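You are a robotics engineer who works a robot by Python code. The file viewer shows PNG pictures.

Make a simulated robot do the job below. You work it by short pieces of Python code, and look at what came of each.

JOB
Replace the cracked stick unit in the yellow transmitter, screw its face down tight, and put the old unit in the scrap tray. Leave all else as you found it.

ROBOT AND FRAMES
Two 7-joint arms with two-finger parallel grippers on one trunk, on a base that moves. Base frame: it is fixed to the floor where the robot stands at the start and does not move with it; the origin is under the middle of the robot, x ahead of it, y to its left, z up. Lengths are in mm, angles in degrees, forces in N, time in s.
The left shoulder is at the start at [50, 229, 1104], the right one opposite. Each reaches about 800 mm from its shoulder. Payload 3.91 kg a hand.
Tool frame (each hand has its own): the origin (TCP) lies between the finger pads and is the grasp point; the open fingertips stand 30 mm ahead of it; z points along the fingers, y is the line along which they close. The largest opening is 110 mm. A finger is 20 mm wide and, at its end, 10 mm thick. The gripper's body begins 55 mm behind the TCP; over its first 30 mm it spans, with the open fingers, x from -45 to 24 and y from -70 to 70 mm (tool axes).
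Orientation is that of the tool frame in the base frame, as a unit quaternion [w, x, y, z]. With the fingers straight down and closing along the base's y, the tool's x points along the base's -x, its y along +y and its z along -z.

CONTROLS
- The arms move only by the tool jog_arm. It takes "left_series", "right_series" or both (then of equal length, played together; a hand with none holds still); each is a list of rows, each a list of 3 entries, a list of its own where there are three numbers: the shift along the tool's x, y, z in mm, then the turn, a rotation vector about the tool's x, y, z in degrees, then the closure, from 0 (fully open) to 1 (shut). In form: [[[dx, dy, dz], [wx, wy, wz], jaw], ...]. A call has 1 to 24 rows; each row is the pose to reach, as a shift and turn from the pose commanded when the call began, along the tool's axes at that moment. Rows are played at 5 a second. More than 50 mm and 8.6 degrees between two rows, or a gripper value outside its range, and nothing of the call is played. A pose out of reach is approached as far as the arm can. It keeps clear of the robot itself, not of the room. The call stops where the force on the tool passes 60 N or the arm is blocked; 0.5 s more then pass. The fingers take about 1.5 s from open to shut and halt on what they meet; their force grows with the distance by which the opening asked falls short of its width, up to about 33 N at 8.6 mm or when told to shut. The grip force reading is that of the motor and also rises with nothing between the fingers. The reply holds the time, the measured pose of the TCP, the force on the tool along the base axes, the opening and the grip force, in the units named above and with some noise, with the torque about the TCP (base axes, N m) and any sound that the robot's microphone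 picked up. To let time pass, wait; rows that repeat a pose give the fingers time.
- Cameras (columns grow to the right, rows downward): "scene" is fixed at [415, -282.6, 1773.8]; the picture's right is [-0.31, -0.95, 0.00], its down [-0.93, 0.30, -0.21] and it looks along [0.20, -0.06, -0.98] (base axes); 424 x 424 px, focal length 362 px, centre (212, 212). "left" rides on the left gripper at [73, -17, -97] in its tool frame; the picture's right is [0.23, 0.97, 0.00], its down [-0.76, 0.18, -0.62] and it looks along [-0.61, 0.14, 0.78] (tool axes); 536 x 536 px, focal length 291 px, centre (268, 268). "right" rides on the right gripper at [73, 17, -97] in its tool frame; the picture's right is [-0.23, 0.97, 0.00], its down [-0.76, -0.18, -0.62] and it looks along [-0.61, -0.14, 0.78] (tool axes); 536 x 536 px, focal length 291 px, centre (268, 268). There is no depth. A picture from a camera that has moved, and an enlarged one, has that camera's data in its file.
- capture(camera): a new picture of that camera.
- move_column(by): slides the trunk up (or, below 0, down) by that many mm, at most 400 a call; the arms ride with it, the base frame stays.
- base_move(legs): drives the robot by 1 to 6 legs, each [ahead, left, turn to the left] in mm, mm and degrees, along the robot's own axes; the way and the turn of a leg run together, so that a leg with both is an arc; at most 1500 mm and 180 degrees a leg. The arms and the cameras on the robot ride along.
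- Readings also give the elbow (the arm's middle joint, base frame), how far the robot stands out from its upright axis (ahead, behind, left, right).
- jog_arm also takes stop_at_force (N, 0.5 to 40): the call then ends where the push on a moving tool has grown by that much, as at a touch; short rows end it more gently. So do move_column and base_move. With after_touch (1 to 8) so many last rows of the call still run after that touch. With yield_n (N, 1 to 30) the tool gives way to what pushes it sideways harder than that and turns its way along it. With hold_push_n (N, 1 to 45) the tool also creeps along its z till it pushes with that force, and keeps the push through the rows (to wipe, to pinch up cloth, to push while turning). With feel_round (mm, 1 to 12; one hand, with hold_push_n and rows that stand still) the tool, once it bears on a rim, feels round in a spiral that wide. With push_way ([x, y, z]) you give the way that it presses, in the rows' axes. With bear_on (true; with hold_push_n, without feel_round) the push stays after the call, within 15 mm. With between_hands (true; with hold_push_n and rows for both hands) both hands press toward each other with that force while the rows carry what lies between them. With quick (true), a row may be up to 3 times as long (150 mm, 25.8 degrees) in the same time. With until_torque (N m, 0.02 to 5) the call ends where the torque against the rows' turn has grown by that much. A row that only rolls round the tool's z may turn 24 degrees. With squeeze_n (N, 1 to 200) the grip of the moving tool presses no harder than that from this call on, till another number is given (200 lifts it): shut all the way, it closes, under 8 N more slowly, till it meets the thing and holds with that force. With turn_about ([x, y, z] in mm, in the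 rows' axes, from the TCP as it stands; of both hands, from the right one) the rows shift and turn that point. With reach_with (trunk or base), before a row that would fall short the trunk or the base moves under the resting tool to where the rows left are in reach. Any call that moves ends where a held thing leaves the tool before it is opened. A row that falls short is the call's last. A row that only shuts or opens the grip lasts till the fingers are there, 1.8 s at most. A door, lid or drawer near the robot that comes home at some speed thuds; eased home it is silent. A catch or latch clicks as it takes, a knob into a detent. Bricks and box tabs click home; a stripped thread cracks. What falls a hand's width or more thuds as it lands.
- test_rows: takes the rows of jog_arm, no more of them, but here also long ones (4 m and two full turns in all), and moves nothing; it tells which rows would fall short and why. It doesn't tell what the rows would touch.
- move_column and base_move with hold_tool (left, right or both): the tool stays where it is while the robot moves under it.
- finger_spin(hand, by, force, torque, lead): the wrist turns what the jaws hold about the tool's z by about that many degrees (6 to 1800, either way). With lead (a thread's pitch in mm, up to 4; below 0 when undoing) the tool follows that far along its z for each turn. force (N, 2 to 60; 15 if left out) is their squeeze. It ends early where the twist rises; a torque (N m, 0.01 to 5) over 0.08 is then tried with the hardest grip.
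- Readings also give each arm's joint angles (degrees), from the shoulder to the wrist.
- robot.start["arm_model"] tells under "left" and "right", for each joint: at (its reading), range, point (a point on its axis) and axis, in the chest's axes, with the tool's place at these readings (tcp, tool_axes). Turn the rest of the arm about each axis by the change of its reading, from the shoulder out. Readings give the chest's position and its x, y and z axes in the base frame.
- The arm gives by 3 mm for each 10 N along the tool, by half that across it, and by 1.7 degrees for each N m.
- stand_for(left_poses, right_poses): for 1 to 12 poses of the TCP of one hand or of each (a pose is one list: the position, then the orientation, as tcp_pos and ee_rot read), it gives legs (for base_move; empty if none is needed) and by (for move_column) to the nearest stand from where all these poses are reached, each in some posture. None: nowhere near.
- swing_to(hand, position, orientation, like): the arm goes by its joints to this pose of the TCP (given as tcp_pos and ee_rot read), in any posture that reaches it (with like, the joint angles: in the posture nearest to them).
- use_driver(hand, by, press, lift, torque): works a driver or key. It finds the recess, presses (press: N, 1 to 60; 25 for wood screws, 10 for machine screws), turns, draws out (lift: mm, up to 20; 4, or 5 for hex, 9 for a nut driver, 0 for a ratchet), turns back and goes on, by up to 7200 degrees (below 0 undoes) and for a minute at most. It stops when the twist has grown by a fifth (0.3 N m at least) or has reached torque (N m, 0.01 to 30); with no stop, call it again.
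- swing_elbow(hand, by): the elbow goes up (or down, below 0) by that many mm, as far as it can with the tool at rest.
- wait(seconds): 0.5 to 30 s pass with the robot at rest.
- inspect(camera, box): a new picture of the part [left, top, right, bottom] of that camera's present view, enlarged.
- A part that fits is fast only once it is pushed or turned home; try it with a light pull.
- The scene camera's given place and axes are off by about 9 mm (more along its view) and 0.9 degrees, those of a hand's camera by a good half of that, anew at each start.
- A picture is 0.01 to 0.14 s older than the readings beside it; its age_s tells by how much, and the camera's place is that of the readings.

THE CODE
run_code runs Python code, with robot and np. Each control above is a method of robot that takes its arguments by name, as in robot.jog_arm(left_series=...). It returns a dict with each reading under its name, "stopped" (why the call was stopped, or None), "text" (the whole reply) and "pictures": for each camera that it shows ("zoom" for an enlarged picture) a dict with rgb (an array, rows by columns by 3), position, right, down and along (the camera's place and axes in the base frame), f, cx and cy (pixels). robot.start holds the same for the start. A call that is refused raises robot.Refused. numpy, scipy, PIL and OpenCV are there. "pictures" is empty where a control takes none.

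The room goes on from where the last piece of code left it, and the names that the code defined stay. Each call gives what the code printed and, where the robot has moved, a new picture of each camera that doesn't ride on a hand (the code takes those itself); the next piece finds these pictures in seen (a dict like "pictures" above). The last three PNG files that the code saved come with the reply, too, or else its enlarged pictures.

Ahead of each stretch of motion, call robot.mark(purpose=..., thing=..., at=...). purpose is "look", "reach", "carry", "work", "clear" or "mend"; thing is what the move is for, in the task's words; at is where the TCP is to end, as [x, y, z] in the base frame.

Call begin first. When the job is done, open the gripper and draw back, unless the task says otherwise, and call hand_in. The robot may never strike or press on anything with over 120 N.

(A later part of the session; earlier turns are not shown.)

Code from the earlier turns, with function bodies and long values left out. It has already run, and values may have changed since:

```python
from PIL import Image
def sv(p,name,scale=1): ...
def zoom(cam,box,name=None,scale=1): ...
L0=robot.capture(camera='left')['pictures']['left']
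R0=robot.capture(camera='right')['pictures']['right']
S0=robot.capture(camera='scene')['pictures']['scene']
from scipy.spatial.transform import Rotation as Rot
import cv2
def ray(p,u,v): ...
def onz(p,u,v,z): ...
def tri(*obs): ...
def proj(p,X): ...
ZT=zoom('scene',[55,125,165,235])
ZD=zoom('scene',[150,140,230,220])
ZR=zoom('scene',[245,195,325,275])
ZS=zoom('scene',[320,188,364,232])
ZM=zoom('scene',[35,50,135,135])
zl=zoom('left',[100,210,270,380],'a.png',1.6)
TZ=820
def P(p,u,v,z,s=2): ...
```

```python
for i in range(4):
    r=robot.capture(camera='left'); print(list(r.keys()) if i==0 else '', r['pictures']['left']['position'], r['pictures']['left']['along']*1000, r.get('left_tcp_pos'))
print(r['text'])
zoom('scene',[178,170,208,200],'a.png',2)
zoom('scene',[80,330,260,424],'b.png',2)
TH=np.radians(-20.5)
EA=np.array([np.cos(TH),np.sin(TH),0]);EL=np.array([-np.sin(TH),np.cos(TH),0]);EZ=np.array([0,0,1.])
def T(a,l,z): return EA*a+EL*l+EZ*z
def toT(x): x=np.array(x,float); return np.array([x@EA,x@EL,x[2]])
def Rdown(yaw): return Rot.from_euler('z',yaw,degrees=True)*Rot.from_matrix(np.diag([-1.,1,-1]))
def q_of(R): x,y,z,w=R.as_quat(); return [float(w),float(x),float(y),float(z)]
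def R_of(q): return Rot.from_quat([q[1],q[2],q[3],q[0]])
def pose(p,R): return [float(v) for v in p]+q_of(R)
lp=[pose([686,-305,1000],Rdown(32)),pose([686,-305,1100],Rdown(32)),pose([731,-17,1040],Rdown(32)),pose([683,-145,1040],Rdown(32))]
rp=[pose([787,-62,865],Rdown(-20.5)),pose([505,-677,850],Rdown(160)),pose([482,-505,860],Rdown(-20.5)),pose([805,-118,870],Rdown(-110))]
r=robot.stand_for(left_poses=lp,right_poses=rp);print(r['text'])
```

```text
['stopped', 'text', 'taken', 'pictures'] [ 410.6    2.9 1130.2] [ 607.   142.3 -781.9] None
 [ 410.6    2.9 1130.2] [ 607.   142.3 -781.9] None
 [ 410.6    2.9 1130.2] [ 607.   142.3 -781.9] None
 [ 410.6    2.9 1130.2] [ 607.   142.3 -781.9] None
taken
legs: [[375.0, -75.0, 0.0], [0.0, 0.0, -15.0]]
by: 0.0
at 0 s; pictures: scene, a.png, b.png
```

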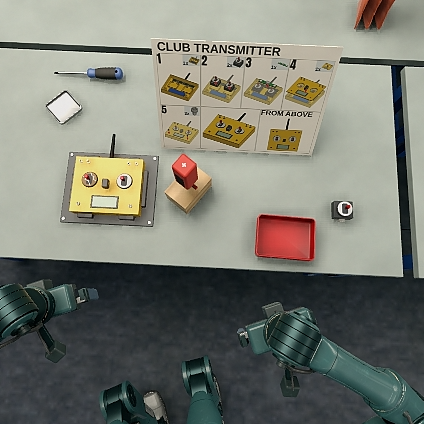

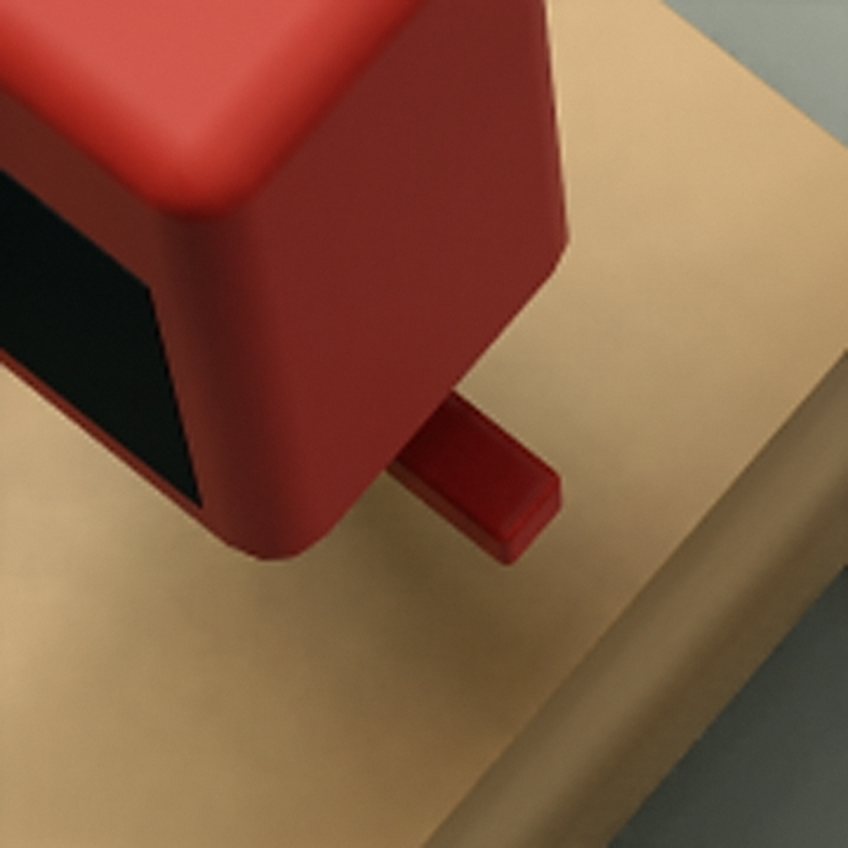

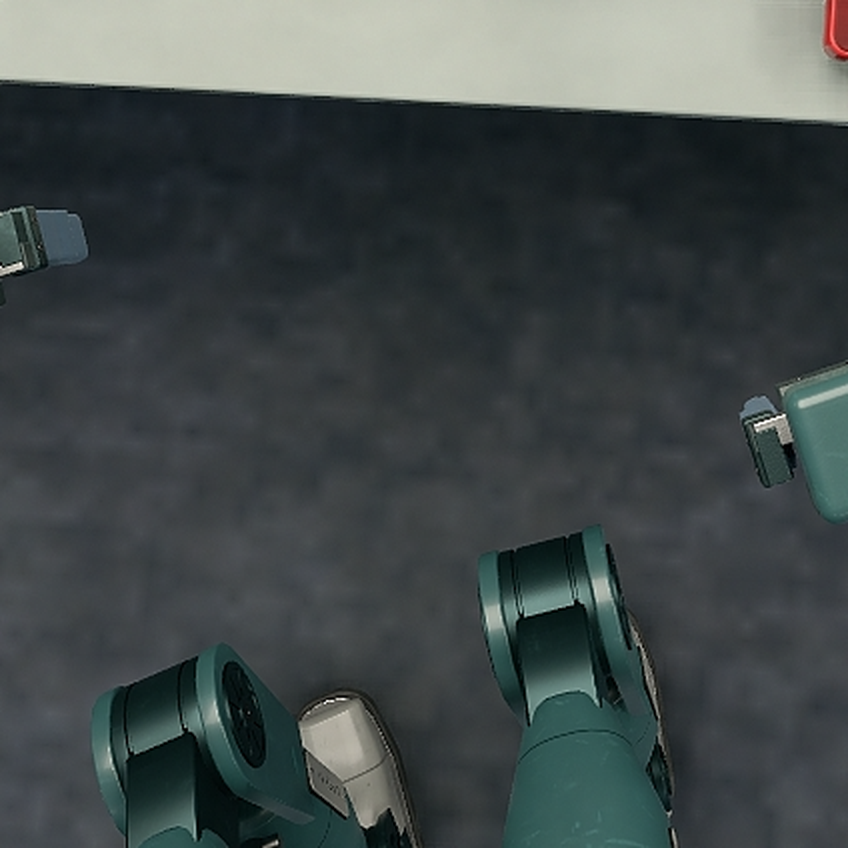

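```python
from scipy.optimize import least_squares
AM=robot.start['arm_model']
def fk(hand,q,full=False):
    m=AM[hand];R=np.eye(3);t=np.zeros(3);pts=[]
    for i in range(7):
        p=np.array(m['point'][i]);ax=np.array(m['axis'][i]);ax=ax/np.linalg.norm(ax)
        pts.append(R@p+t)
        Ri=Rot.from_rotvec(ax*np.radians(q[i]-m['at'][i])).as_matrix()
        t=R@(p-Ri@p)+t;R=R@Ri
    tcp=R@np.array(m['tcp'])+t;Rt=R@np.array(m['tool_axes']).T
    return (tcp,Rt,pts) if full else (tcp,Rt)
def ik(hand,p,R,chest,head,q0,w=0.02,margin=1):
    Rc=Rot.from_euler('z',head,degrees=True)
    pc=Rc.inv().apply(np.array(p)-chest);Rcc=(Rc.inv()*R)
    rg=np.array(AM[hand]['range']);lo=rg[:,0]+margin;hi=rg[:,1]-margin
    q0=np.clip(q0,lo+.01,hi-.01)
    def f(q):
        t,Rt=fk(hand,q)
        return np.r_[t-pc,np.degrees((Rot.from_matrix(Rt)*Rcc.inv()).as_rotvec())*3,w*(q-q0)]
    s=least_squares(f,q0,bounds=(lo,hi))
    el=Rc.apply(fk(hand,s.x,True)[2][3])+chest
    return s.x,np.linalg.norm(s.fun[:6]),el
print(onz(S0,195,357,480),onz(S0,120,383,480))
for a,l,z in [(320,70,1183),(350,70,1183)]:
    ch=T(a,l,z);print('stand',a,l,z)
    q=np.array(robot.start['left_joint angles'])
    for n,p,yaw in [('drv hi',[686,-305,1110],32),('drv',[686,-305,990],32),('sR',[683,-145,1040],32),('sL',[731,-17,1040],32),('sLhi',[731,-17,1090],10),('knob',[757,-101,885],-20.5)]:
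        q,e,el=ik('left',p,Rdown(yaw),ch,-20.5,q);print(' L',n,q.round(),round(e,1),toT(el).round())
    q=np.array(robot.start['right_joint angles'])
    for n,p,yaw in [('knob',[757,-101,885],-20.5),('unit',[787,-62,865],-20.5),('unit',[787,-62,865],-110.5),('board',[805,-118,870],-110.5),('tray',[482,-505,860],-110.5),('spare',[505,-677,855],-110.5),('spare',[505,-677,855],-200.5),('facedown',T(775,-250,855),-20.5)]:
        q,e,el=ik('right',p,Rdown(yaw),ch,-20.5,q);print(' R',n,yaw,q.round(),round(e,1),toT(el).round())
```

```text
[ 221.5 -160.2  480. ] [220.19 100.89 480.  ]
stand 320 70 1183
 L drv hi [106.  -7. -89.  69. -74.  95. -51.] 0.0 [ 663.  241. 1269.]
 L drv [ 96.  -7. -97.  74. -82.  84. -48.] 0.0 [ 675.  244. 1210.]
 L sR [103.  23. -94. 111. -79.  86. -40.] 0.0 [ 657.  402. 1245.]
 L sL [103.  49. -96. 122. -80.  89. -55.] 0.0 [ 582.  521. 1231.]
 L sLhi [107.  49. -90. 120. -74.  95. -77.] 0.0 [ 581.  518. 1248.]
 L knob [  86.   31. -105.  103.  -98.   75. -106.] 0.0 [ 645.  442. 1158.]
 R knob -20.5 [  65.   -5.  -79.   74. -117.   95. -105.] 0.0 [ 651. -115. 1058.]
 R unit -20.5 [  65.  -15.  -80.   57. -119.   90. -110.] 0.0 [ 639.  -58. 1064.]
 R unit -110.5 [  58.  -17.  -68.   57. -133.   96.  -25.] 0.0 [ 620.  -48. 1036.]
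 R board -110.5 [  60.  -11.  -66.   58. -131.   97.  -30.] 0.0 [ 633.  -81. 1038.]
 R tray -110.5 [  47.   87.  -74.  123. -107.   69.  -50.] 0.0 [ 402. -467. 1161.]
 R spare -110.5 [ 51.  81. -70.  86. -95.  71. -85.] 0.0 [ 427. -462. 1146.]
 R spare -200.5 [ 50.  81. -69.  86. -95.  71.   5.] 0.0 [ 427. -462. 1145.]
 R facedown -20.5 [  65.   59.  -81.   96. -104.   78. -142.] 0.0 [ 532. -414. 1110.]
stand 350 70 1183
 L drv hi [108.  -6. -89.  76. -73.  93. -45.] 0.0 [ 692.  249. 1276.]
 L drv [ 97.  -6. -98.  81. -82.  82. -42.] 0.0 [ 705.  250. 1217.]
 L sR [104.  23. -95. 117. -78.  85. -35.] 0.0 [ 684.  403. 1253.]
 L sL [105.  51. -97. 129. -79.  88. -51.] 0.0 [ 603.  528. 1236.]
 L sLhi [109.  51. -90. 126. -72.  94. -73.] 0.0 [ 601.  526. 1252.]
 L knob [  87.   32. -106.  110.  -99.   74. -101.] 0.0 [ 671.  449. 1161.]
 R knob -20.5 [  63.   -3.  -79.   81. -119.   97. -100.] 0.0 [ 677. -121. 1047.]
 R unit -20.5 [  63.  -13.  -81.   65. -120.   92. -104.] 0.0 [ 667.  -69. 1053.]
 R unit -110.5 [  53.  -16.  -67.   65. -137.  101.  -21.] 0.0 [ 640.  -55. 1014.]
 R board -110.5 [  55.  -10.  -64.   67. -135.  101.  -26.] 0.0 [ 653.  -90. 1016.]
 R tray -110.5 [  45.   91.  -76.  128. -109.   66.  -49.] 0.0 [ 412. -469. 1178.]
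 R spare -110.5 [ 49.  86. -72.  92. -94.  67. -84.] 0.0 [ 433. -467. 1162.]
 R spare -200.5 [ 48.  86. -71.  92. -94.  67.   6.] 0.0 [ 433. -467. 1162.]
 R facedown -20.5 [  63.   63.  -82.  103. -105.   77. -139.] 0.0 [ 542. -427. 1115.]
at 0 s; pictures: none, as the robot has not moved
```

```python
ST=dict(robot.start)
def upd(r,show=True):
    global ST
    if 'left_tcp_pos' in r: ST=r
    if show: print(r['text'])
    return r
robot.mark(purpose='reach',thing='yellow transmitter and electric driver',at=[float(v) for v in T(807,90,1111)])
upd(robot.move_column(by=80),False)
print(ST['stopped'],ST['left_tcp_pos'])
upd(robot.base_move(legs=[[334,14,-20.6]]))
def cap(c): return robot.capture(camera=c)['pictures'][c]
L1=cap('left');R1=cap('right');ST1=ST
sv(L1,'a.png',1.6);sv(R1,'b.png',1.6)
```

```text
None [482.5, 19.4, 1110.9]
time_s: 3.8
left_tcp_pos: [785.0, -194.9, 1110.9]
left_ee_rot: [0.0, 0.177, 0.984, 0.0]
left_force: [-0.8, 0.0, -0.8]
left_ft_torque: [-0.02, 0.0, -0.01]
left_finger_gap: 110.0
left_gripper_force: 0.1
left_joint angles: [102.8, 14.0, -86.4, 79.5, -78.9, 98.7, -113.2]
left_elbow: [753.6, 98.0, 1252.0]
right_tcp_pos: [494.8, -500.1, 1123.5]
right_ee_rot: [0.0, 0.178, 0.984, 0.0]
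right_force: [-0.4, 0.4, 0.1]
right_ft_torque: [0.0, 0.0, 0.0]
right_finger_gap: 110.0
right_gripper_force: 0.1
right_joint angles: [71.8, 82.7, -43.2, 122.9, -75.4, 115.2, -137.5]
right_elbow: [239.3, -584.5, 1179.6]
trunk travel left (down, up): [-403.0, 100.0]
robot x, y, heading: [327.0, -44.7, -20.5]
stands out: [527.0, 295.0, 345.0, 600.0]
chest position: [326.7, -44.8, 1182.9]
chest axes: [[0.9369, -0.3495, 0.0007], [0.3495, 0.9369, 0.0], [-0.0006, 0.0003, 1.0]]
at 4 s; pictures: scene, a.png, b.png
```

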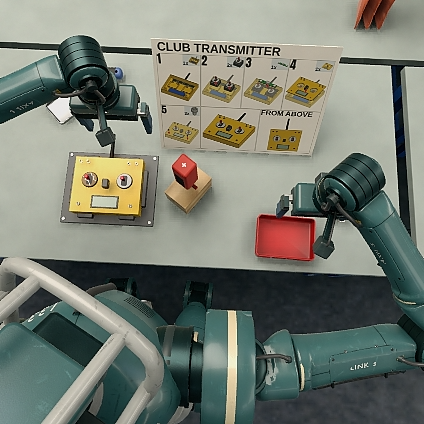

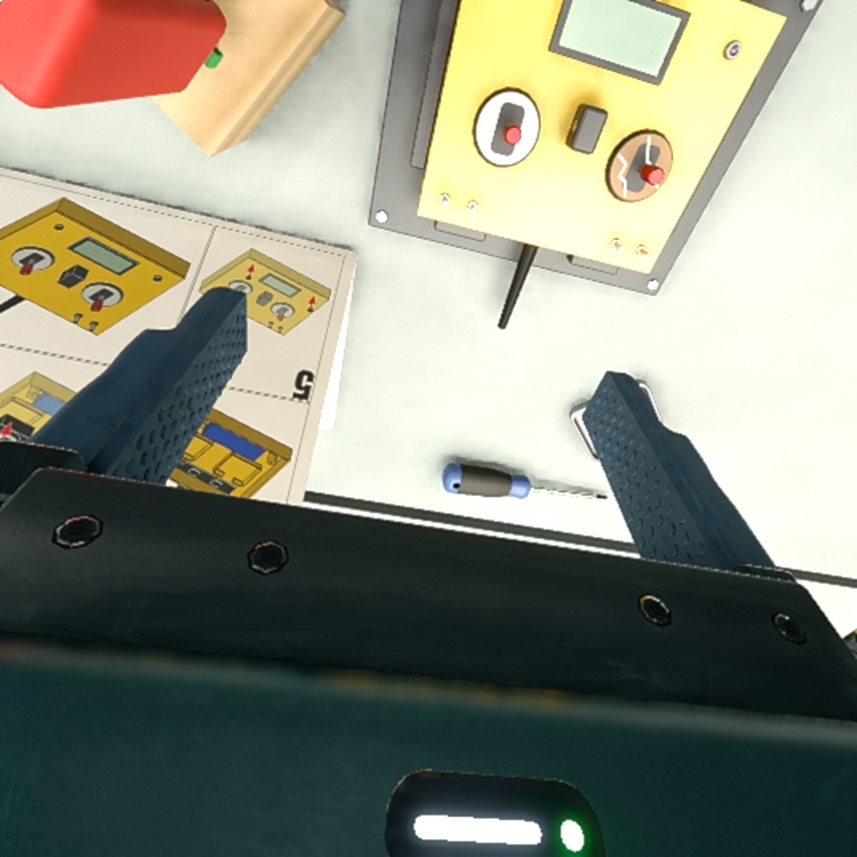

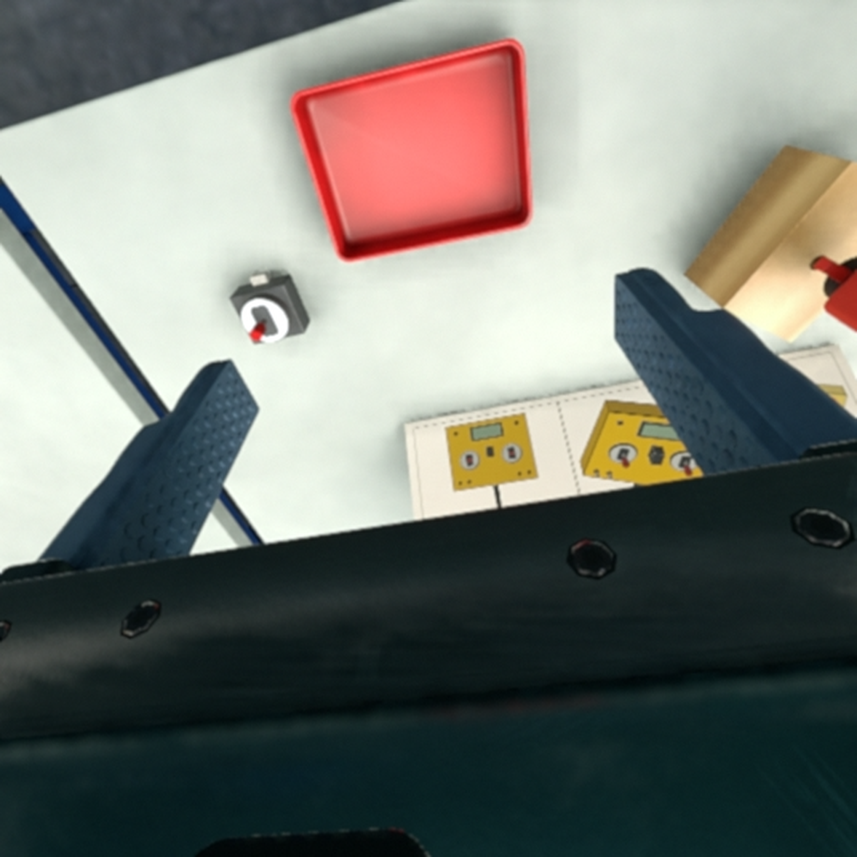

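```python
L1a=zoom('left',[0,0,230,230],'a.png',2)
L1b=zoom('left',[220,0,520,300],'b.png',2)
R1a=zoom('right',[396,80,536,220],'c.png',2)
```

```text
at 4 s; pictures: a.png, b.png, c.png
```

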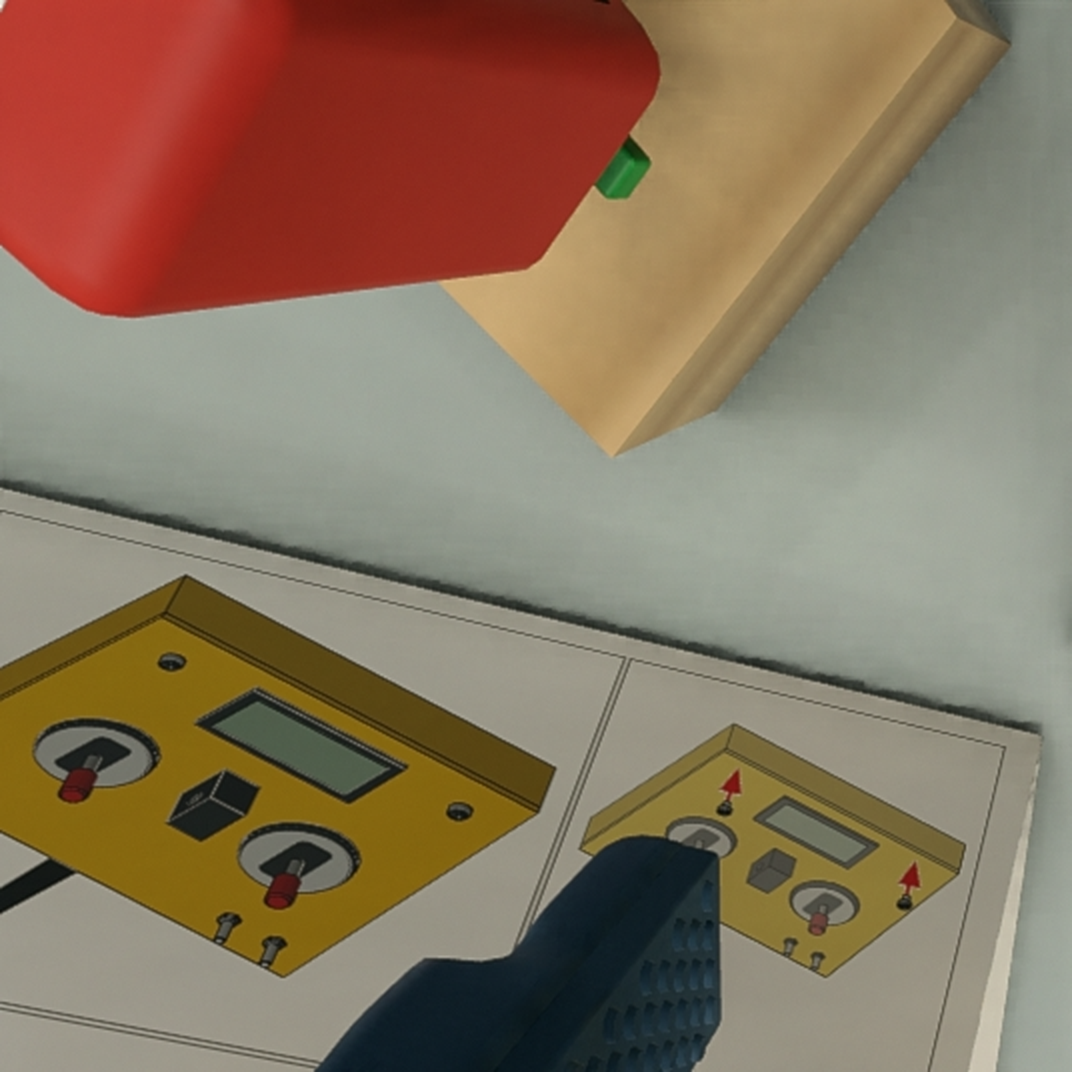

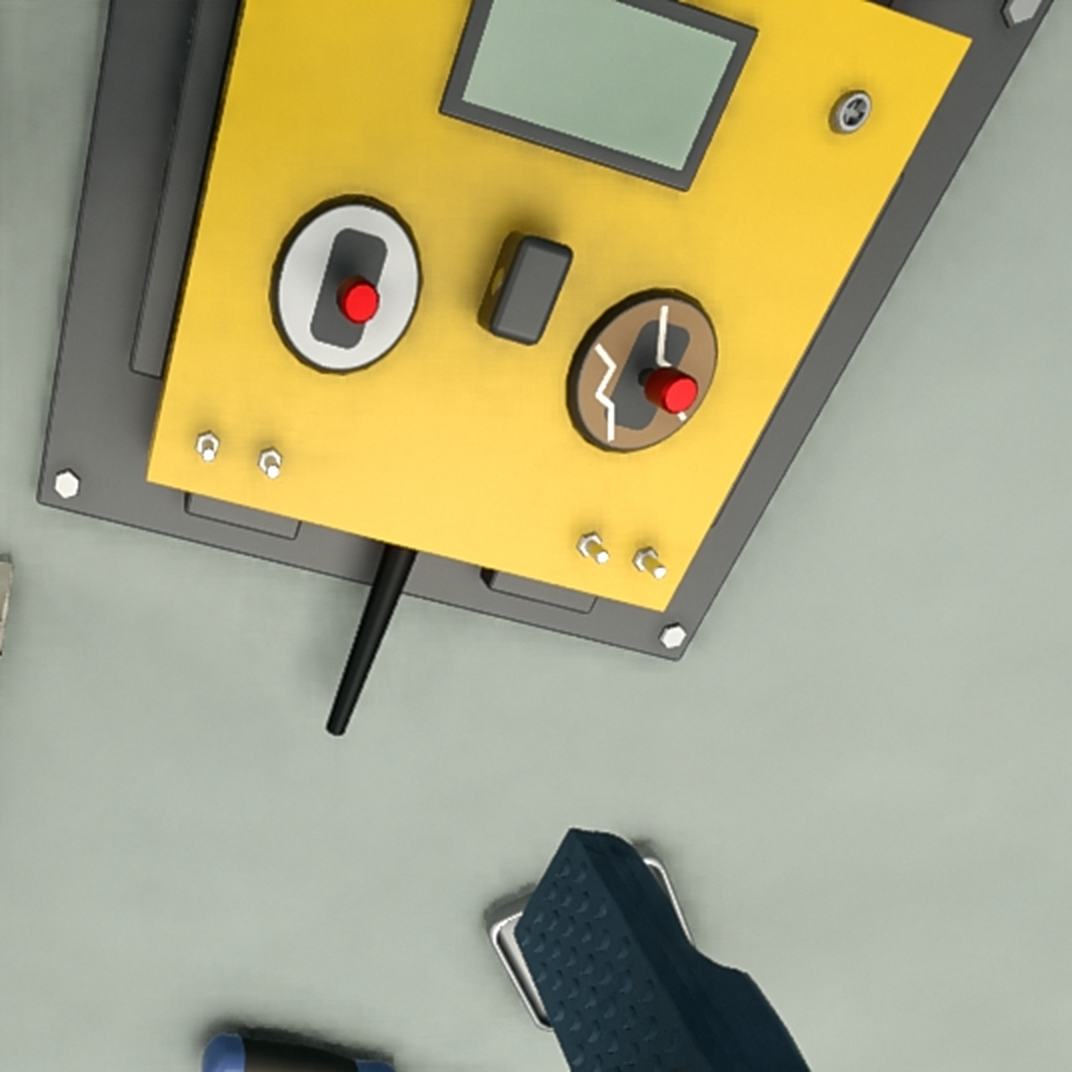

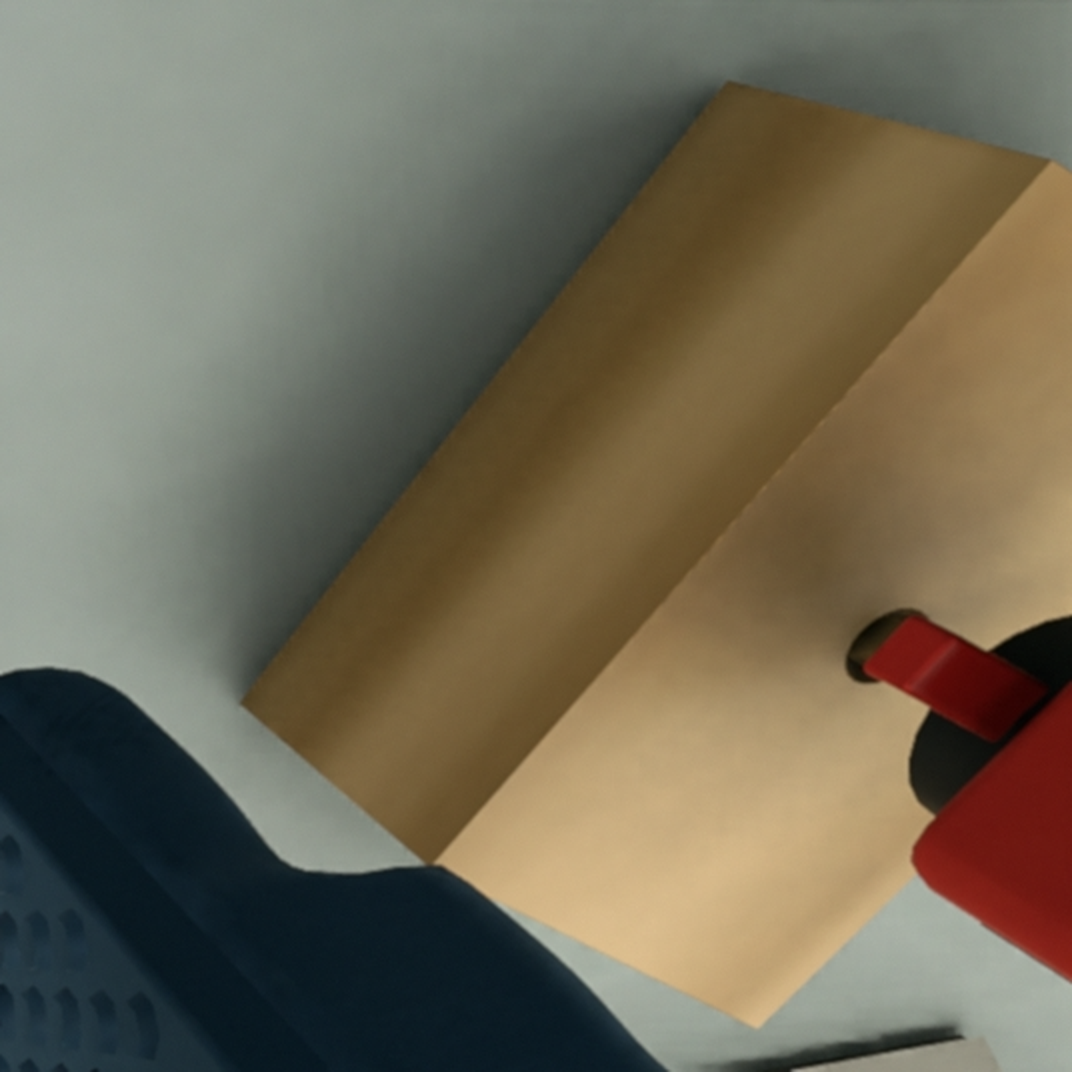

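```python
R1b=zoom('right',[125,147,215,237],'a.png',2)
R1c=zoom('right',[240,130,536,426],'b.png',2)
ZB=zoom('scene',[155,40,325,210],'c.png',2)
```

```text
at 4 s; pictures: a.png, b.png, c.png
```

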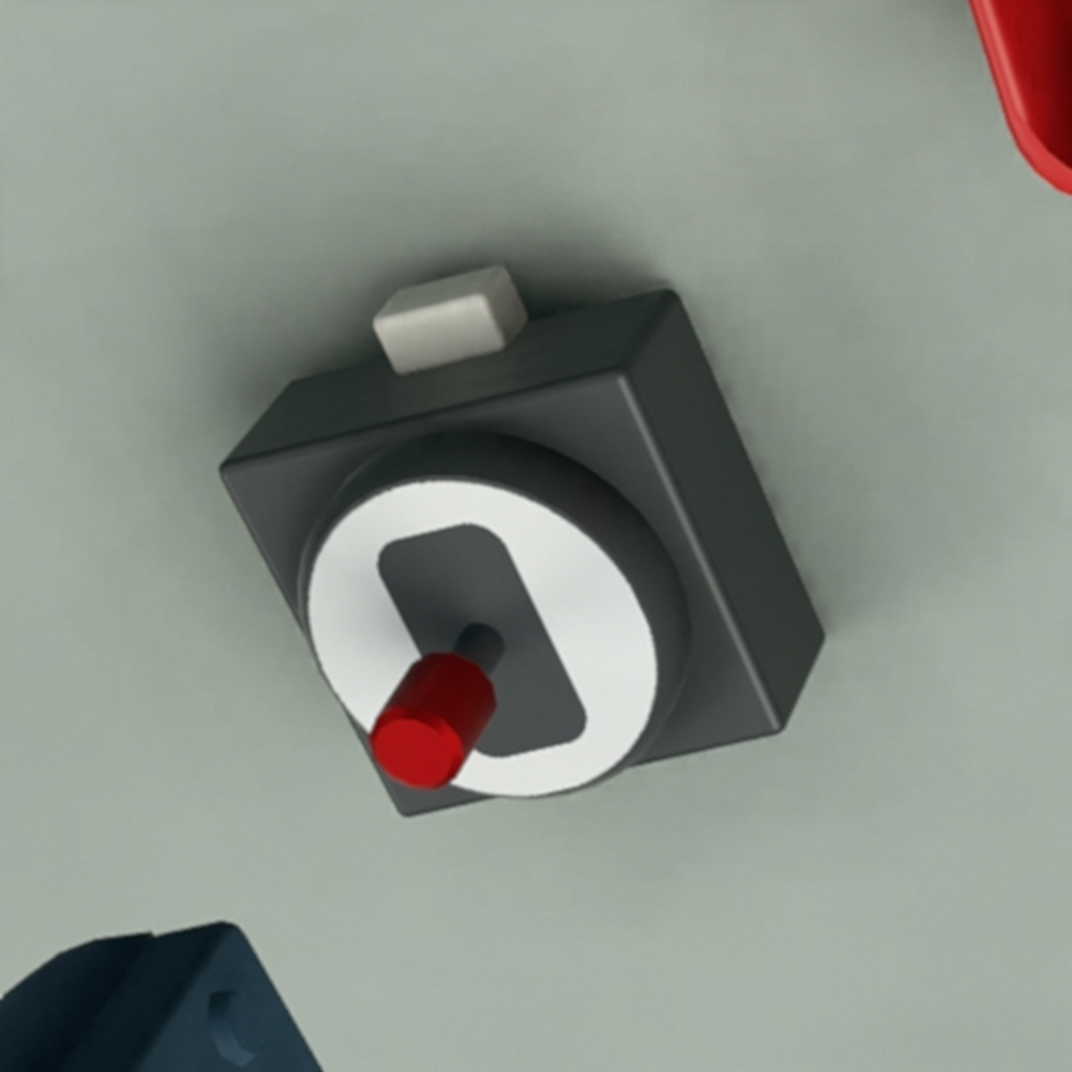

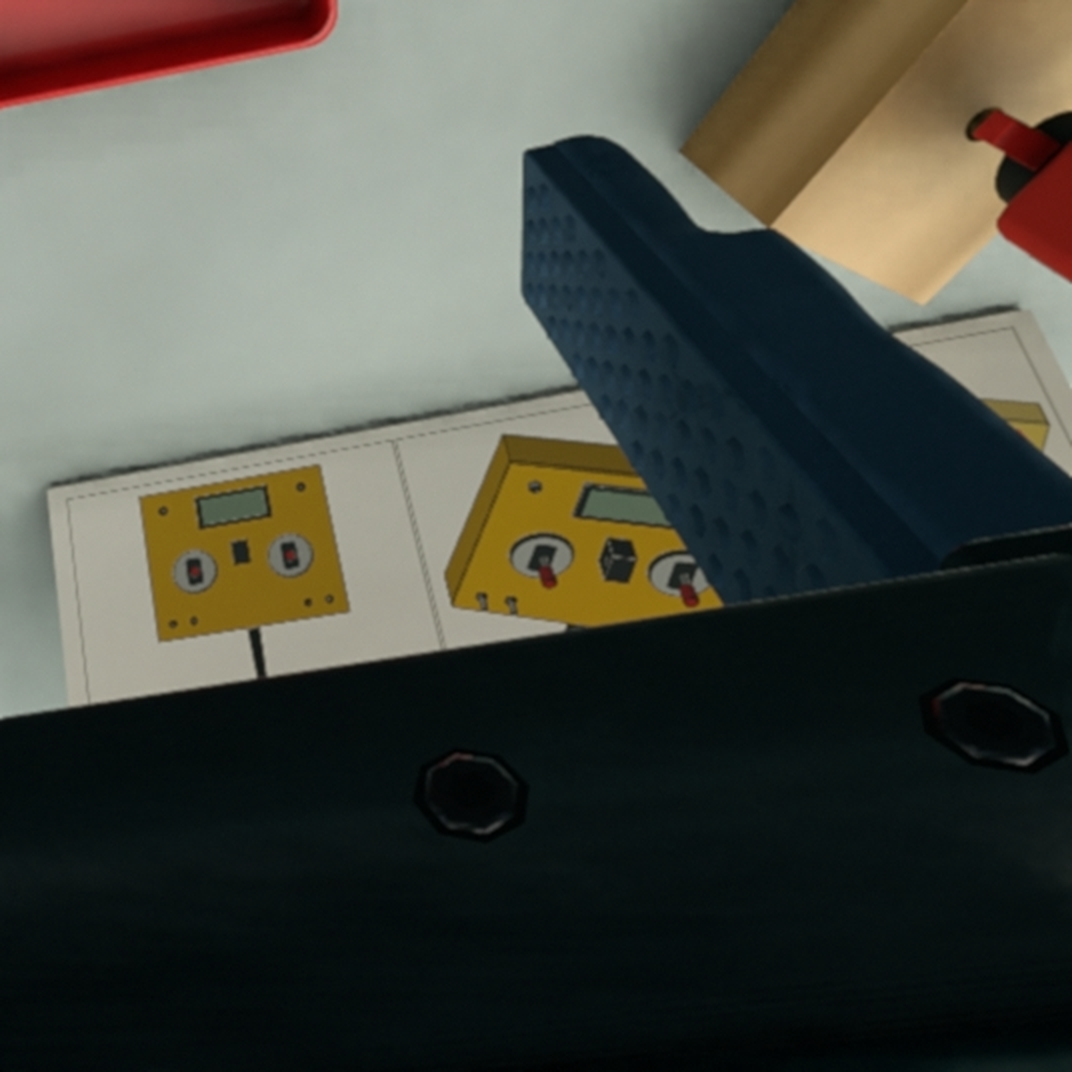

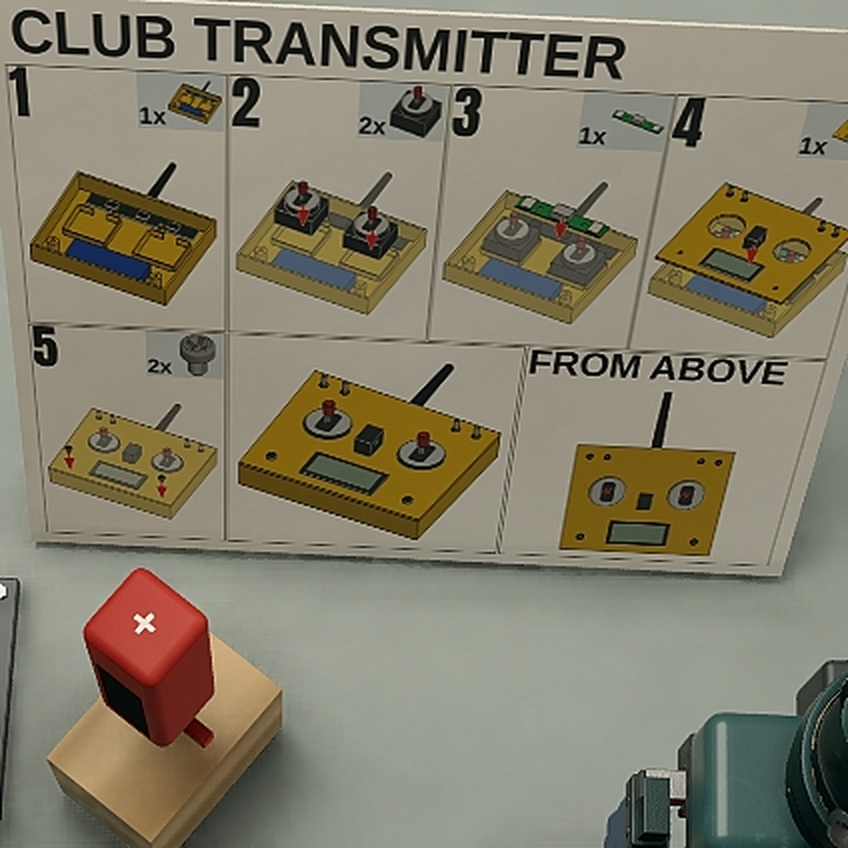

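```python
def sheet(ps,name,gain=1.0):
    ims=[np.clip(np.asarray(p['rgb']).astype(float)*gain,0,255).astype('uint8') for p in ps]
    Image.fromarray(np.hstack(ims)).save(name)
FL1=zoom('left',[100,160,190,250]);FL2=zoom('left',[340,215,430,305])
FR1=zoom('right',[95,210,185,300]);FR2=zoom('right',[360,150,450,240])
sheet([FL1,FL2],'a.png',1.5);sheet([FR1,FR2],'b.png',1.5)
for h,ps in (('left',(FL1,FL2)),('right',(FR1,FR2))):
    p0=np.array(ST[h+'_tcp_pos']);R=R_of(ST[h+'_ee_rot'])
    print(h,R.inv().apply(ps[0]['position']-p0),[R.inv().apply(ps[0][k])*100 for k in('right','down','along')])
    for p,y in zip(ps,(-55,55)):
        print([proj(p,p0+R.apply([x,y,30])) for x in (10,-10)])
```

```text
left [ 71.79 -17.83 -99.  ] [array([22.74, 97.38,  0.05]), array([-76.11,  17.8 , -62.37]), array([-60.74,  14.16,  78.17])]
[array([348.19, 122.58]), array([348.57, 347.45])]
[array([233.88,  77.36]), array([134.89, 259.13])]
right [ 73.5   18.95 -98.  ] [array([-22.54,  97.42,   0.  ]), array([-76.16, -17.63, -62.35]), array([-60.75, -14.06,  78.18])]
[array([360.02, 131.63]), array([458.94, 311.26])]
[array([ 92.4 , 213.13]), array([ 92.54, 434.82])]
at 4 s; pictures: a.png, b.png
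```

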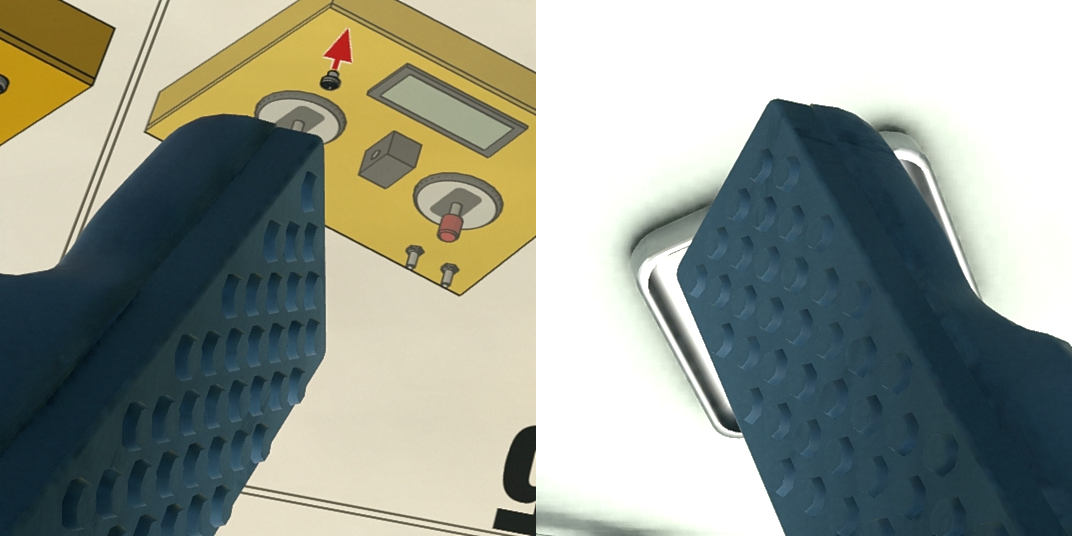

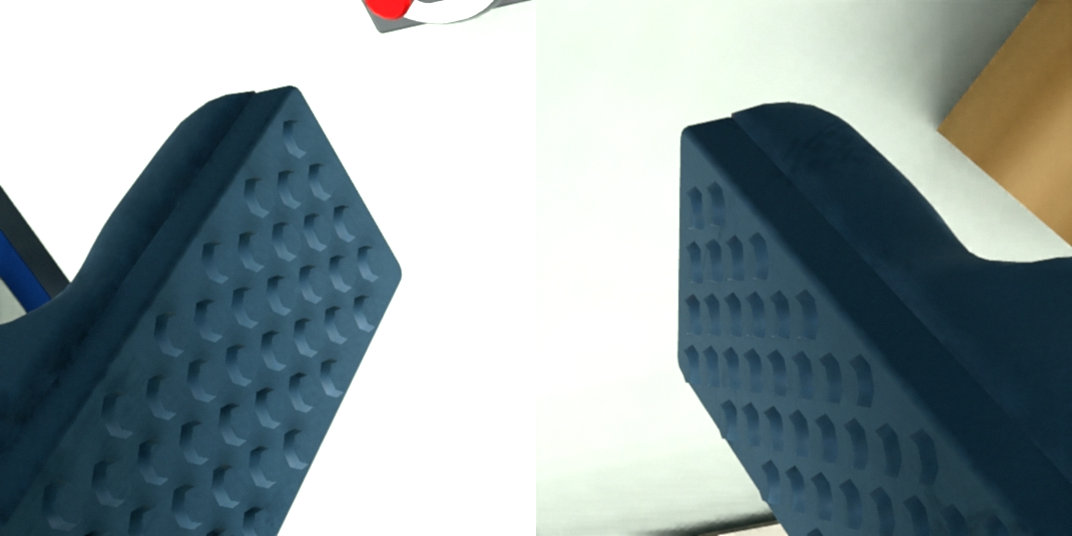

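```python
MOUNT={'left':np.array([73,-17,-97.4]),'right':np.array([73,17,-97.4])}
def camR(p):
    M=np.array([p['right'],p['down'],p['along']]).T
    U,_,Vt=np.linalg.svd(M);return U@Vt
MR={'left':camR(dict(right=[.2268,.974,0],down=[-.7613,.1772,-.6236],along=[-.6075,.1413,.7817])),
    'right':camR(dict(right=[-.2268,.974,0],down=[-.7613,-.1772,-.6236],along=[-.6075,-.1413,.7817]))}
OBS=[]  # cam, viewkey, pos,R,f,cx,cy, name,u,v,sig
VIEWS={}
def vkey(cam,p): return (cam,)+tuple(np.round(p['position'],1))
def addobs(cam,p,s,d,sig=0.7):
    k=vkey(cam,p)
    if k not in VIEWS: VIEWS[k]=(np.array(p['position'],float),camR(p))
    for n,(u,v) in d.items(): OBS.append((cam,k,p['f'],p['cx'],p['cy'],n,u/s,v/s,sig))
addobs('scene',ZT,2,dict(bNL=(64,719),bFL=(131,228),bFR=(769,258),bNR=(726,751),fNL=(110,661),fNR=(644,688),fFR=(680,267),fFL=(164,242),sL=(177,605),sR=(580,625),dNL=(272,636),dNR=(484,646),dFR=(493,550),dFL=(283,540),kL=(237,393),kR=(514,407)))
addobs('left',L1b,2,dict(bFL=(673,636),bFR=(67,484),bNL=(1021,10),fNL=(971,40),fFL=(664,611),fFR=(148,481),sL=(854,111),dNL=(757,30),dFL=(688,191),dFR=(440,111),kL=(677,394),kR=(360,303)))
addobs('left',zl,1.6,dict(bNL=(746,475),fNL=(632,549),dNL=(430,503),dNR=(163,396),dFR=(122,472)),1)
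addobs('scene',ZD,2,dict(wtW=(152,551),wtS=(373,730),wtE=(653,405),wbW=(185,622),wbS=(392,789),wbE=(653,485)))
addobs('left',L1a,2,dict(wtW=(956,19),wbW=(1010,43),wtN=(613,457),wbN=(718,410),pBL=(1005,746),psR=(172,662),psL=(460,811),pbc=(186,575)))
addobs('right',R1a,2,dict(wbS=(728,81),wtS=(1051,160),wbE=(242,703),wtE=(432,865),wtN=(759,1028)),1)
addobs('scene',ZB,2,dict(pBL=(47,531),pBR=(768,565),aBL=(559,549),aBR=(710,555),aTR=(736,452),aTL=(577,445),psR=(407,499),psL=(271,456),pbc=(417,540)))
addobs('right',R1c,2,dict(pBL=(1014,327),pBR=(67,499),aBL=(319,465),aBR=(140,496),aTR=(160,641),aTL=(350,612),psR=(535,487),pbc=(503,435)))
addobs('scene',ZS,2,dict(nFL=(278,248),nFR=(632,260),nNR=(643,582),nNL=(285,567),nk=(555,355),nbNL=(225,600),nbFL=(216,290)),1.5)
addobs('right',R1b,2,dict(nNR=(221,467),nNL=(623,373),nFL=(782,732),nFR=(404,816),nk=(416,747),nbNL=(674,289),nbFL=(826,635)),1.5)
FOBS=[('left',FL1,1,-1,323,138),('left',FL1,-1,-1,325,358),('left',FL2,1,1,239,97),('left',FL2,-1,1,140,272),
      ('right',FR1,1,-1,296,86),('right',FR1,-1,-1,404,273),('right',FR2,1,1,146,129),('right',FR2,-1,1,142,368)]
LEVEL=[['bNL','bFL','bFR','bNR'],['fNL','fNR','fFR','fFL'],['sL','sR'],['dNL','dNR','dFR','dFL'],['kL','kR'],['wtW','wtS','wtE','wtN'],['wbW','wbS','wbE','wbN','nbNL','nbFL'],['nFL','nFR','nNR','nNL'],['pBL','pBR']]
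CAL={c:np.zeros(6) for c in('scene','left','right')};PTS={};VD={}
EXTRA=[]
def ba(verbose=True):
    names=sorted({o[5] for o in OBS});vks=[k for k in VIEWS if k[0]!='scene']
    ni={n:i for i,n in enumerate(names)};vi={k:i for i,k in enumerate(vks)}
    X0=[]
    for n in names:
        if n in PTS: X0.append(PTS[n]);continue
        o=[o for o in OBS if o[5]==n][0];pos,R=VIEWS[o[1]];d=R@np.array([(o[6]-o[3])/o[2],(o[7]-o[4])/o[2],1]);X0.append(pos+d*(860-pos[2])/d[2])
    x0=np.r_[CAL['scene'],CAL['left'],CAL['right'],10,55.5,30,np.zeros(3*len(vks)),np.ravel(X0)]
    ci={'scene':0,'left':6,'right':12}
    def f(x):
        vd=x[21:21+3*len(vks)].reshape(-1,3);X=x[21+3*len(vks):].reshape(-1,3);r=[]
        dR={c:Rot.from_rotvec(np.radians(x[i+3:i+6])).as_matrix() for c,i in ci.items()}
        for cam,k,ff,cx,cy,n,u,v,s in OBS:
            pos,R=VIEWS[k];i=ci[cam]
            if cam!='scene': pos=pos+vd[vi[k]]
            d=dR[cam].T@(R.T@(X[ni[n]]-pos)-x[i:i+3])
            r+=[(cx+ff*d[0]/d[2]-u)/s,(cy+ff*d[1]/d[2]-v)/s]
        for cam,p,sx,sy,u,v in FOBS:
            i=ci[cam];d=dR[cam].T@(MR[cam].T@(np.array([sx*x[18],sy*x[19],x[20]])-MOUNT[cam])-x[i:i+3])
            r+=[(p['cx']+p['f']*d[0]/d[2]-u)/2,(p['cy']+p['f']*d[1]/d[2]-v)/2]
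        for g in LEVEL:
            z=np.array([X[ni[n]][2] for n in g if n in ni]);r+=list((z-z.mean())/0.3)
        for e in EXTRA: r+=list(e(lambda n:X[ni[n]]))
        r+=list(x[0:3]/[6,6,10])+list(x[3:6]/.6)+list(x[6:9]/3.5)+list(x[9:12]/.35)+list(x[12:15]/3.5)+list(x[15:18]/.35)
        r+=[(x[18]-10)/.3,(x[19]-55.5)/.6,(x[20]-30)/.6]+list(vd.ravel()/.7)
        return np.array(r)
    s=least_squares(f,x0,loss='soft_l1',f_scale=2);x=s.x
    for c,i in ci.items(): CAL[c]=x[i:i+6]
    X=x[21+3*len(vks):].reshape(-1,3)
    for n in names: PTS[n]=X[ni[n]]
    for k in vks: VD[k]=x[21+3*vi[k]:24+3*vi[k]]
    if verbose:
        print(CAL,x[18:21]);print([(k[0],v) for k,v in VD.items()])
        res=s.fun[:2*len(OBS)].reshape(-1,2);print('rms',res.std(),'finger',s.fun[2*len(OBS):2*len(OBS)+16].std())
        for o,rr in zip(OBS,res):
            if np.linalg.norm(rr)>2.5: print('big',o[0],o[5],rr)
ba()
for n in PTS: print(n,PTS[n],toT(PTS[n]))
```

```text
{'scene': array([-10.01,  -3.87,  -4.17,  -0.19,   0.16,  -0.01]), 'left': array([-0.36,  0.31, -0.72, -0.1 , -0.02, -0.01]), 'right': array([ 4.  ,  2.5 ,  8.07, -0.14, -0.52,  0.09])} [ 9.77 56.22 29.97]
[('left', array([-0.03,  0.71,  0.15])), ('left', array([-0.57, -0.44,  0.17])), ('right', array([ 0.52, -0.3 , -0.36]))]
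rms 0.4200367383549635 finger 0.39712379664700526
aBL [ 728.56 -535.85  838.48] [ 870.08 -246.77  838.48]
aBR [ 699.98 -613.31  837.46] [ 870.43 -329.33  837.46]
aTL [ 760.56 -547.61  898.04] [ 904.17 -246.57  898.04]
aTR [ 731.58 -624.8   897.63] [ 904.06 -329.03  897.63]
bFL [882.63 -19.32 832.28] [833.5  291.01 832.28]
bFR [ 801.65 -233.94  832.3 ] [832.81  61.62 832.3 ]
bNL [715.6   43.73 832.24] [654.97 291.57 832.24]
bNR [ 634.27 -170.32  832.27] [653.75  62.59 832.27]
dFL [742.02 -51.3  865.79] [713.   211.81 865.79]
dFR [ 716.93 -117.65  865.82] [712.73 140.87 865.82]
dNL [710.99 -39.96 865.67] [679.96 211.57 865.67]
dNR [ 686.45 -106.08  865.8 ] [680.13 141.03 865.8 ]
fFL [859.23 -37.37 863.09] [817.91 265.9  863.09]
fFR [ 796.2  -204.85  863.07] [817.52  86.95 863.07]
fNL [719.71  14.56 863.11] [669.04 265.68 863.11]
fNR [ 656.34 -153.43  863.09] [668.51  86.15 863.09]
kL [785.42 -56.48 893.51] [755.46 222.16 893.51]
kR [ 753.02 -142.18  893.53] [755.13 130.54 893.53]
nFL [ 536.58 -654.85  847.41] [ 731.93 -425.47  847.41]
nFR [ 519.78 -700.43  847.38] [ 732.16 -474.04  847.38]
nNL [ 494.84 -639.14  847.42] [ 687.34 -425.36  847.42]
nNR [ 477.73 -684.55  847.39] [ 687.21 -473.9   847.39]
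nbFL [ 536.44 -654.38  822.72] [ 731.64 -425.08  822.72]
nbNL [ 494.71 -639.16  822.73] [ 687.22 -425.44  822.73]
nk [ 507.25 -669.96  882.36] [ 709.75 -449.89  882.36]
pBL [ 826.56 -268.88  833.55] [868.38  37.61 833.55]
pBR [ 685.51 -643.85  833.53] [ 867.58 -363.    833.53]
pbc [ 757.31 -461.84  839.41] [ 871.09 -167.38  839.41]
psL [ 809.67 -394.51  883.88] [896.55 -85.97 883.88]
psR [ 772.17 -460.04  862.41] [ 884.38 -160.49  862.41]
sL [730.21 -12.96 868.15] [688.51 243.58 868.15]
sR [ 682.34 -139.47  868.15] [687.97 108.32 868.15]
wbE [ 682.48 -359.85  822.78] [765.28 -98.05 822.78]
wbN [ 741.31 -321.77  822.72] [807.05 -41.78 822.72]
wbS [ 626.26 -272.4   822.65] [682.   -35.83 822.65]
wbW [ 684.45 -234.66  822.72] [723.29  19.9  822.72]
wtE [ 682.48 -359.64  891.74] [765.21 -97.86 891.74]
wtN [ 741.19 -322.1   891.73] [807.06 -42.13 891.73]
wtS [ 626.27 -272.22  891.62] [681.95 -35.66 891.62]
wtW [ 684.88 -234.79  891.58] [723.74  19.93 891.58]
at 4 s; pictures: none, as the robot has not moved
```

```python
def cc(cam,p):
    R=camR(p);c=CAL[cam];pos=np.array(p['position'],float)+VD.get(vkey(cam,p),0)+R@c[:3]
    R2=R@Rot.from_rotvec(np.radians(c[3:])).as_matrix()
    q=dict(p);q.update(position=pos,right=R2[:,0],down=R2[:,1],along=R2[:,2]);return q
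BC=np.mean([PTS[n] for n in('wtE','wtN','wtS','wtW')],0);print(BC)
DY=32.6;DU=np.array([np.cos(np.radians(DY)),np.sin(np.radians(DY)),0]);DV=np.cross(EZ,DU)
def toD(x): d=x-BC;return np.array([d@DU,d@DV,x[2]])
def onplane(p,u,v,X,n):
    o,d=ray(p,u,v);return o+d*((X-o)@n)/(d@n)
zd=cc('scene',ZD);la=cc('left',L1a);ra=cc('right',R1a)
print('top',toD(onplane(zd,361/2,264/2,BC,DU)),toD(onplane(zd,361/2,264/2,BC,DV)))
print('bar red top end corners',[ (toD(tri((zd,a/2,b/2),(ra,c/2,d/2))[0]),tri((zd,a/2,b/2),(ra,c/2,d/2))[1]) for a,b,c,d in [(489,519,958,637),(507,498,914,692),(489,529,912,614),(508,509,862,670)]])
print('hole',toD(onz(ra,885/2,645/2,891.7)),toD(onz(ra,848/2,668/2,891.7)),toD(onz(ra,915/2,609/2,891.7)))
for u,v,y in [(639,164,3.5),(650,163,3.5),(608,197,-3.5),(624,198,-3.5)]: print('green',toD(onplane(la,u/2,v/2,BC+DV*y,DV)))
def overlay(cam,p,polys,name,scale=2,gain=1):
    q=cc(cam,p);im=cv2.resize(np.clip(np.asarray(p['rgb'])*float(gain),0,255).astype('uint8'),None,fx=scale,fy=scale,interpolation=cv2.INTER_CUBIC)
    for poly in polys:
        pp=np.array([proj(q,X)*scale-.5 for X in poly])
        if len(pp)==1: cv2.drawMarker(im,tuple(int(round(a)) for a in pp[0]),(0,255,255),cv2.MARKER_CROSS,12,1)
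        else: cv2.polylines(im,[np.round(pp*16).astype(np.int32)],True,(0,255,255),1,cv2.LINE_AA,4)
    if name: Image.fromarray(im).save(name)
    return im
def rect(c,u,v,hu,hv,z): c=np.array([c[0],c[1],z]);return [c+u*hu*a+v*hv*b for a,b in((1,1),(1,-1),(-1,-1),(-1,1))]
polys=[rect(BC,DU,DV,20,20,1040),rect(BC,DU,DV,20,20,950),[BC,BC+EZ*150]]
overlay('scene',ZD,polys,'a.png');overlay('left',L1a,polys,'b.png');overlay('right',R1a,polys,'c.png');
```

```text
[ 683.71 -297.19  891.67]
top [   0.     -1.39 1041.91] [  -1.78    0.   1048.2 ]
bar red top end corners [(array([-31.98,   3.37, 935.49]), [0.39, 0.39]), (array([-32.01,  -3.29, 936.49]), [0.07, 0.07]), (array([-31.56,   3.4 , 926.31]), [0.32, 0.32]), (array([-31.7 ,  -3.64, 926.58]), [0.36, 0.36])]
hole [ -0.47  -0.03 891.7 ] [ -2.45  -4.54 891.7 ] [ -1.05   5.32 891.7 ]
green [ 20.08   3.5  932.76]
green [ 19.91   3.5  927.25]
green [ 19.65  -3.5  934.24]
green [ 19.94  -3.5  927.8 ]
at 4 s; pictures: a.png, b.png, c.png
```

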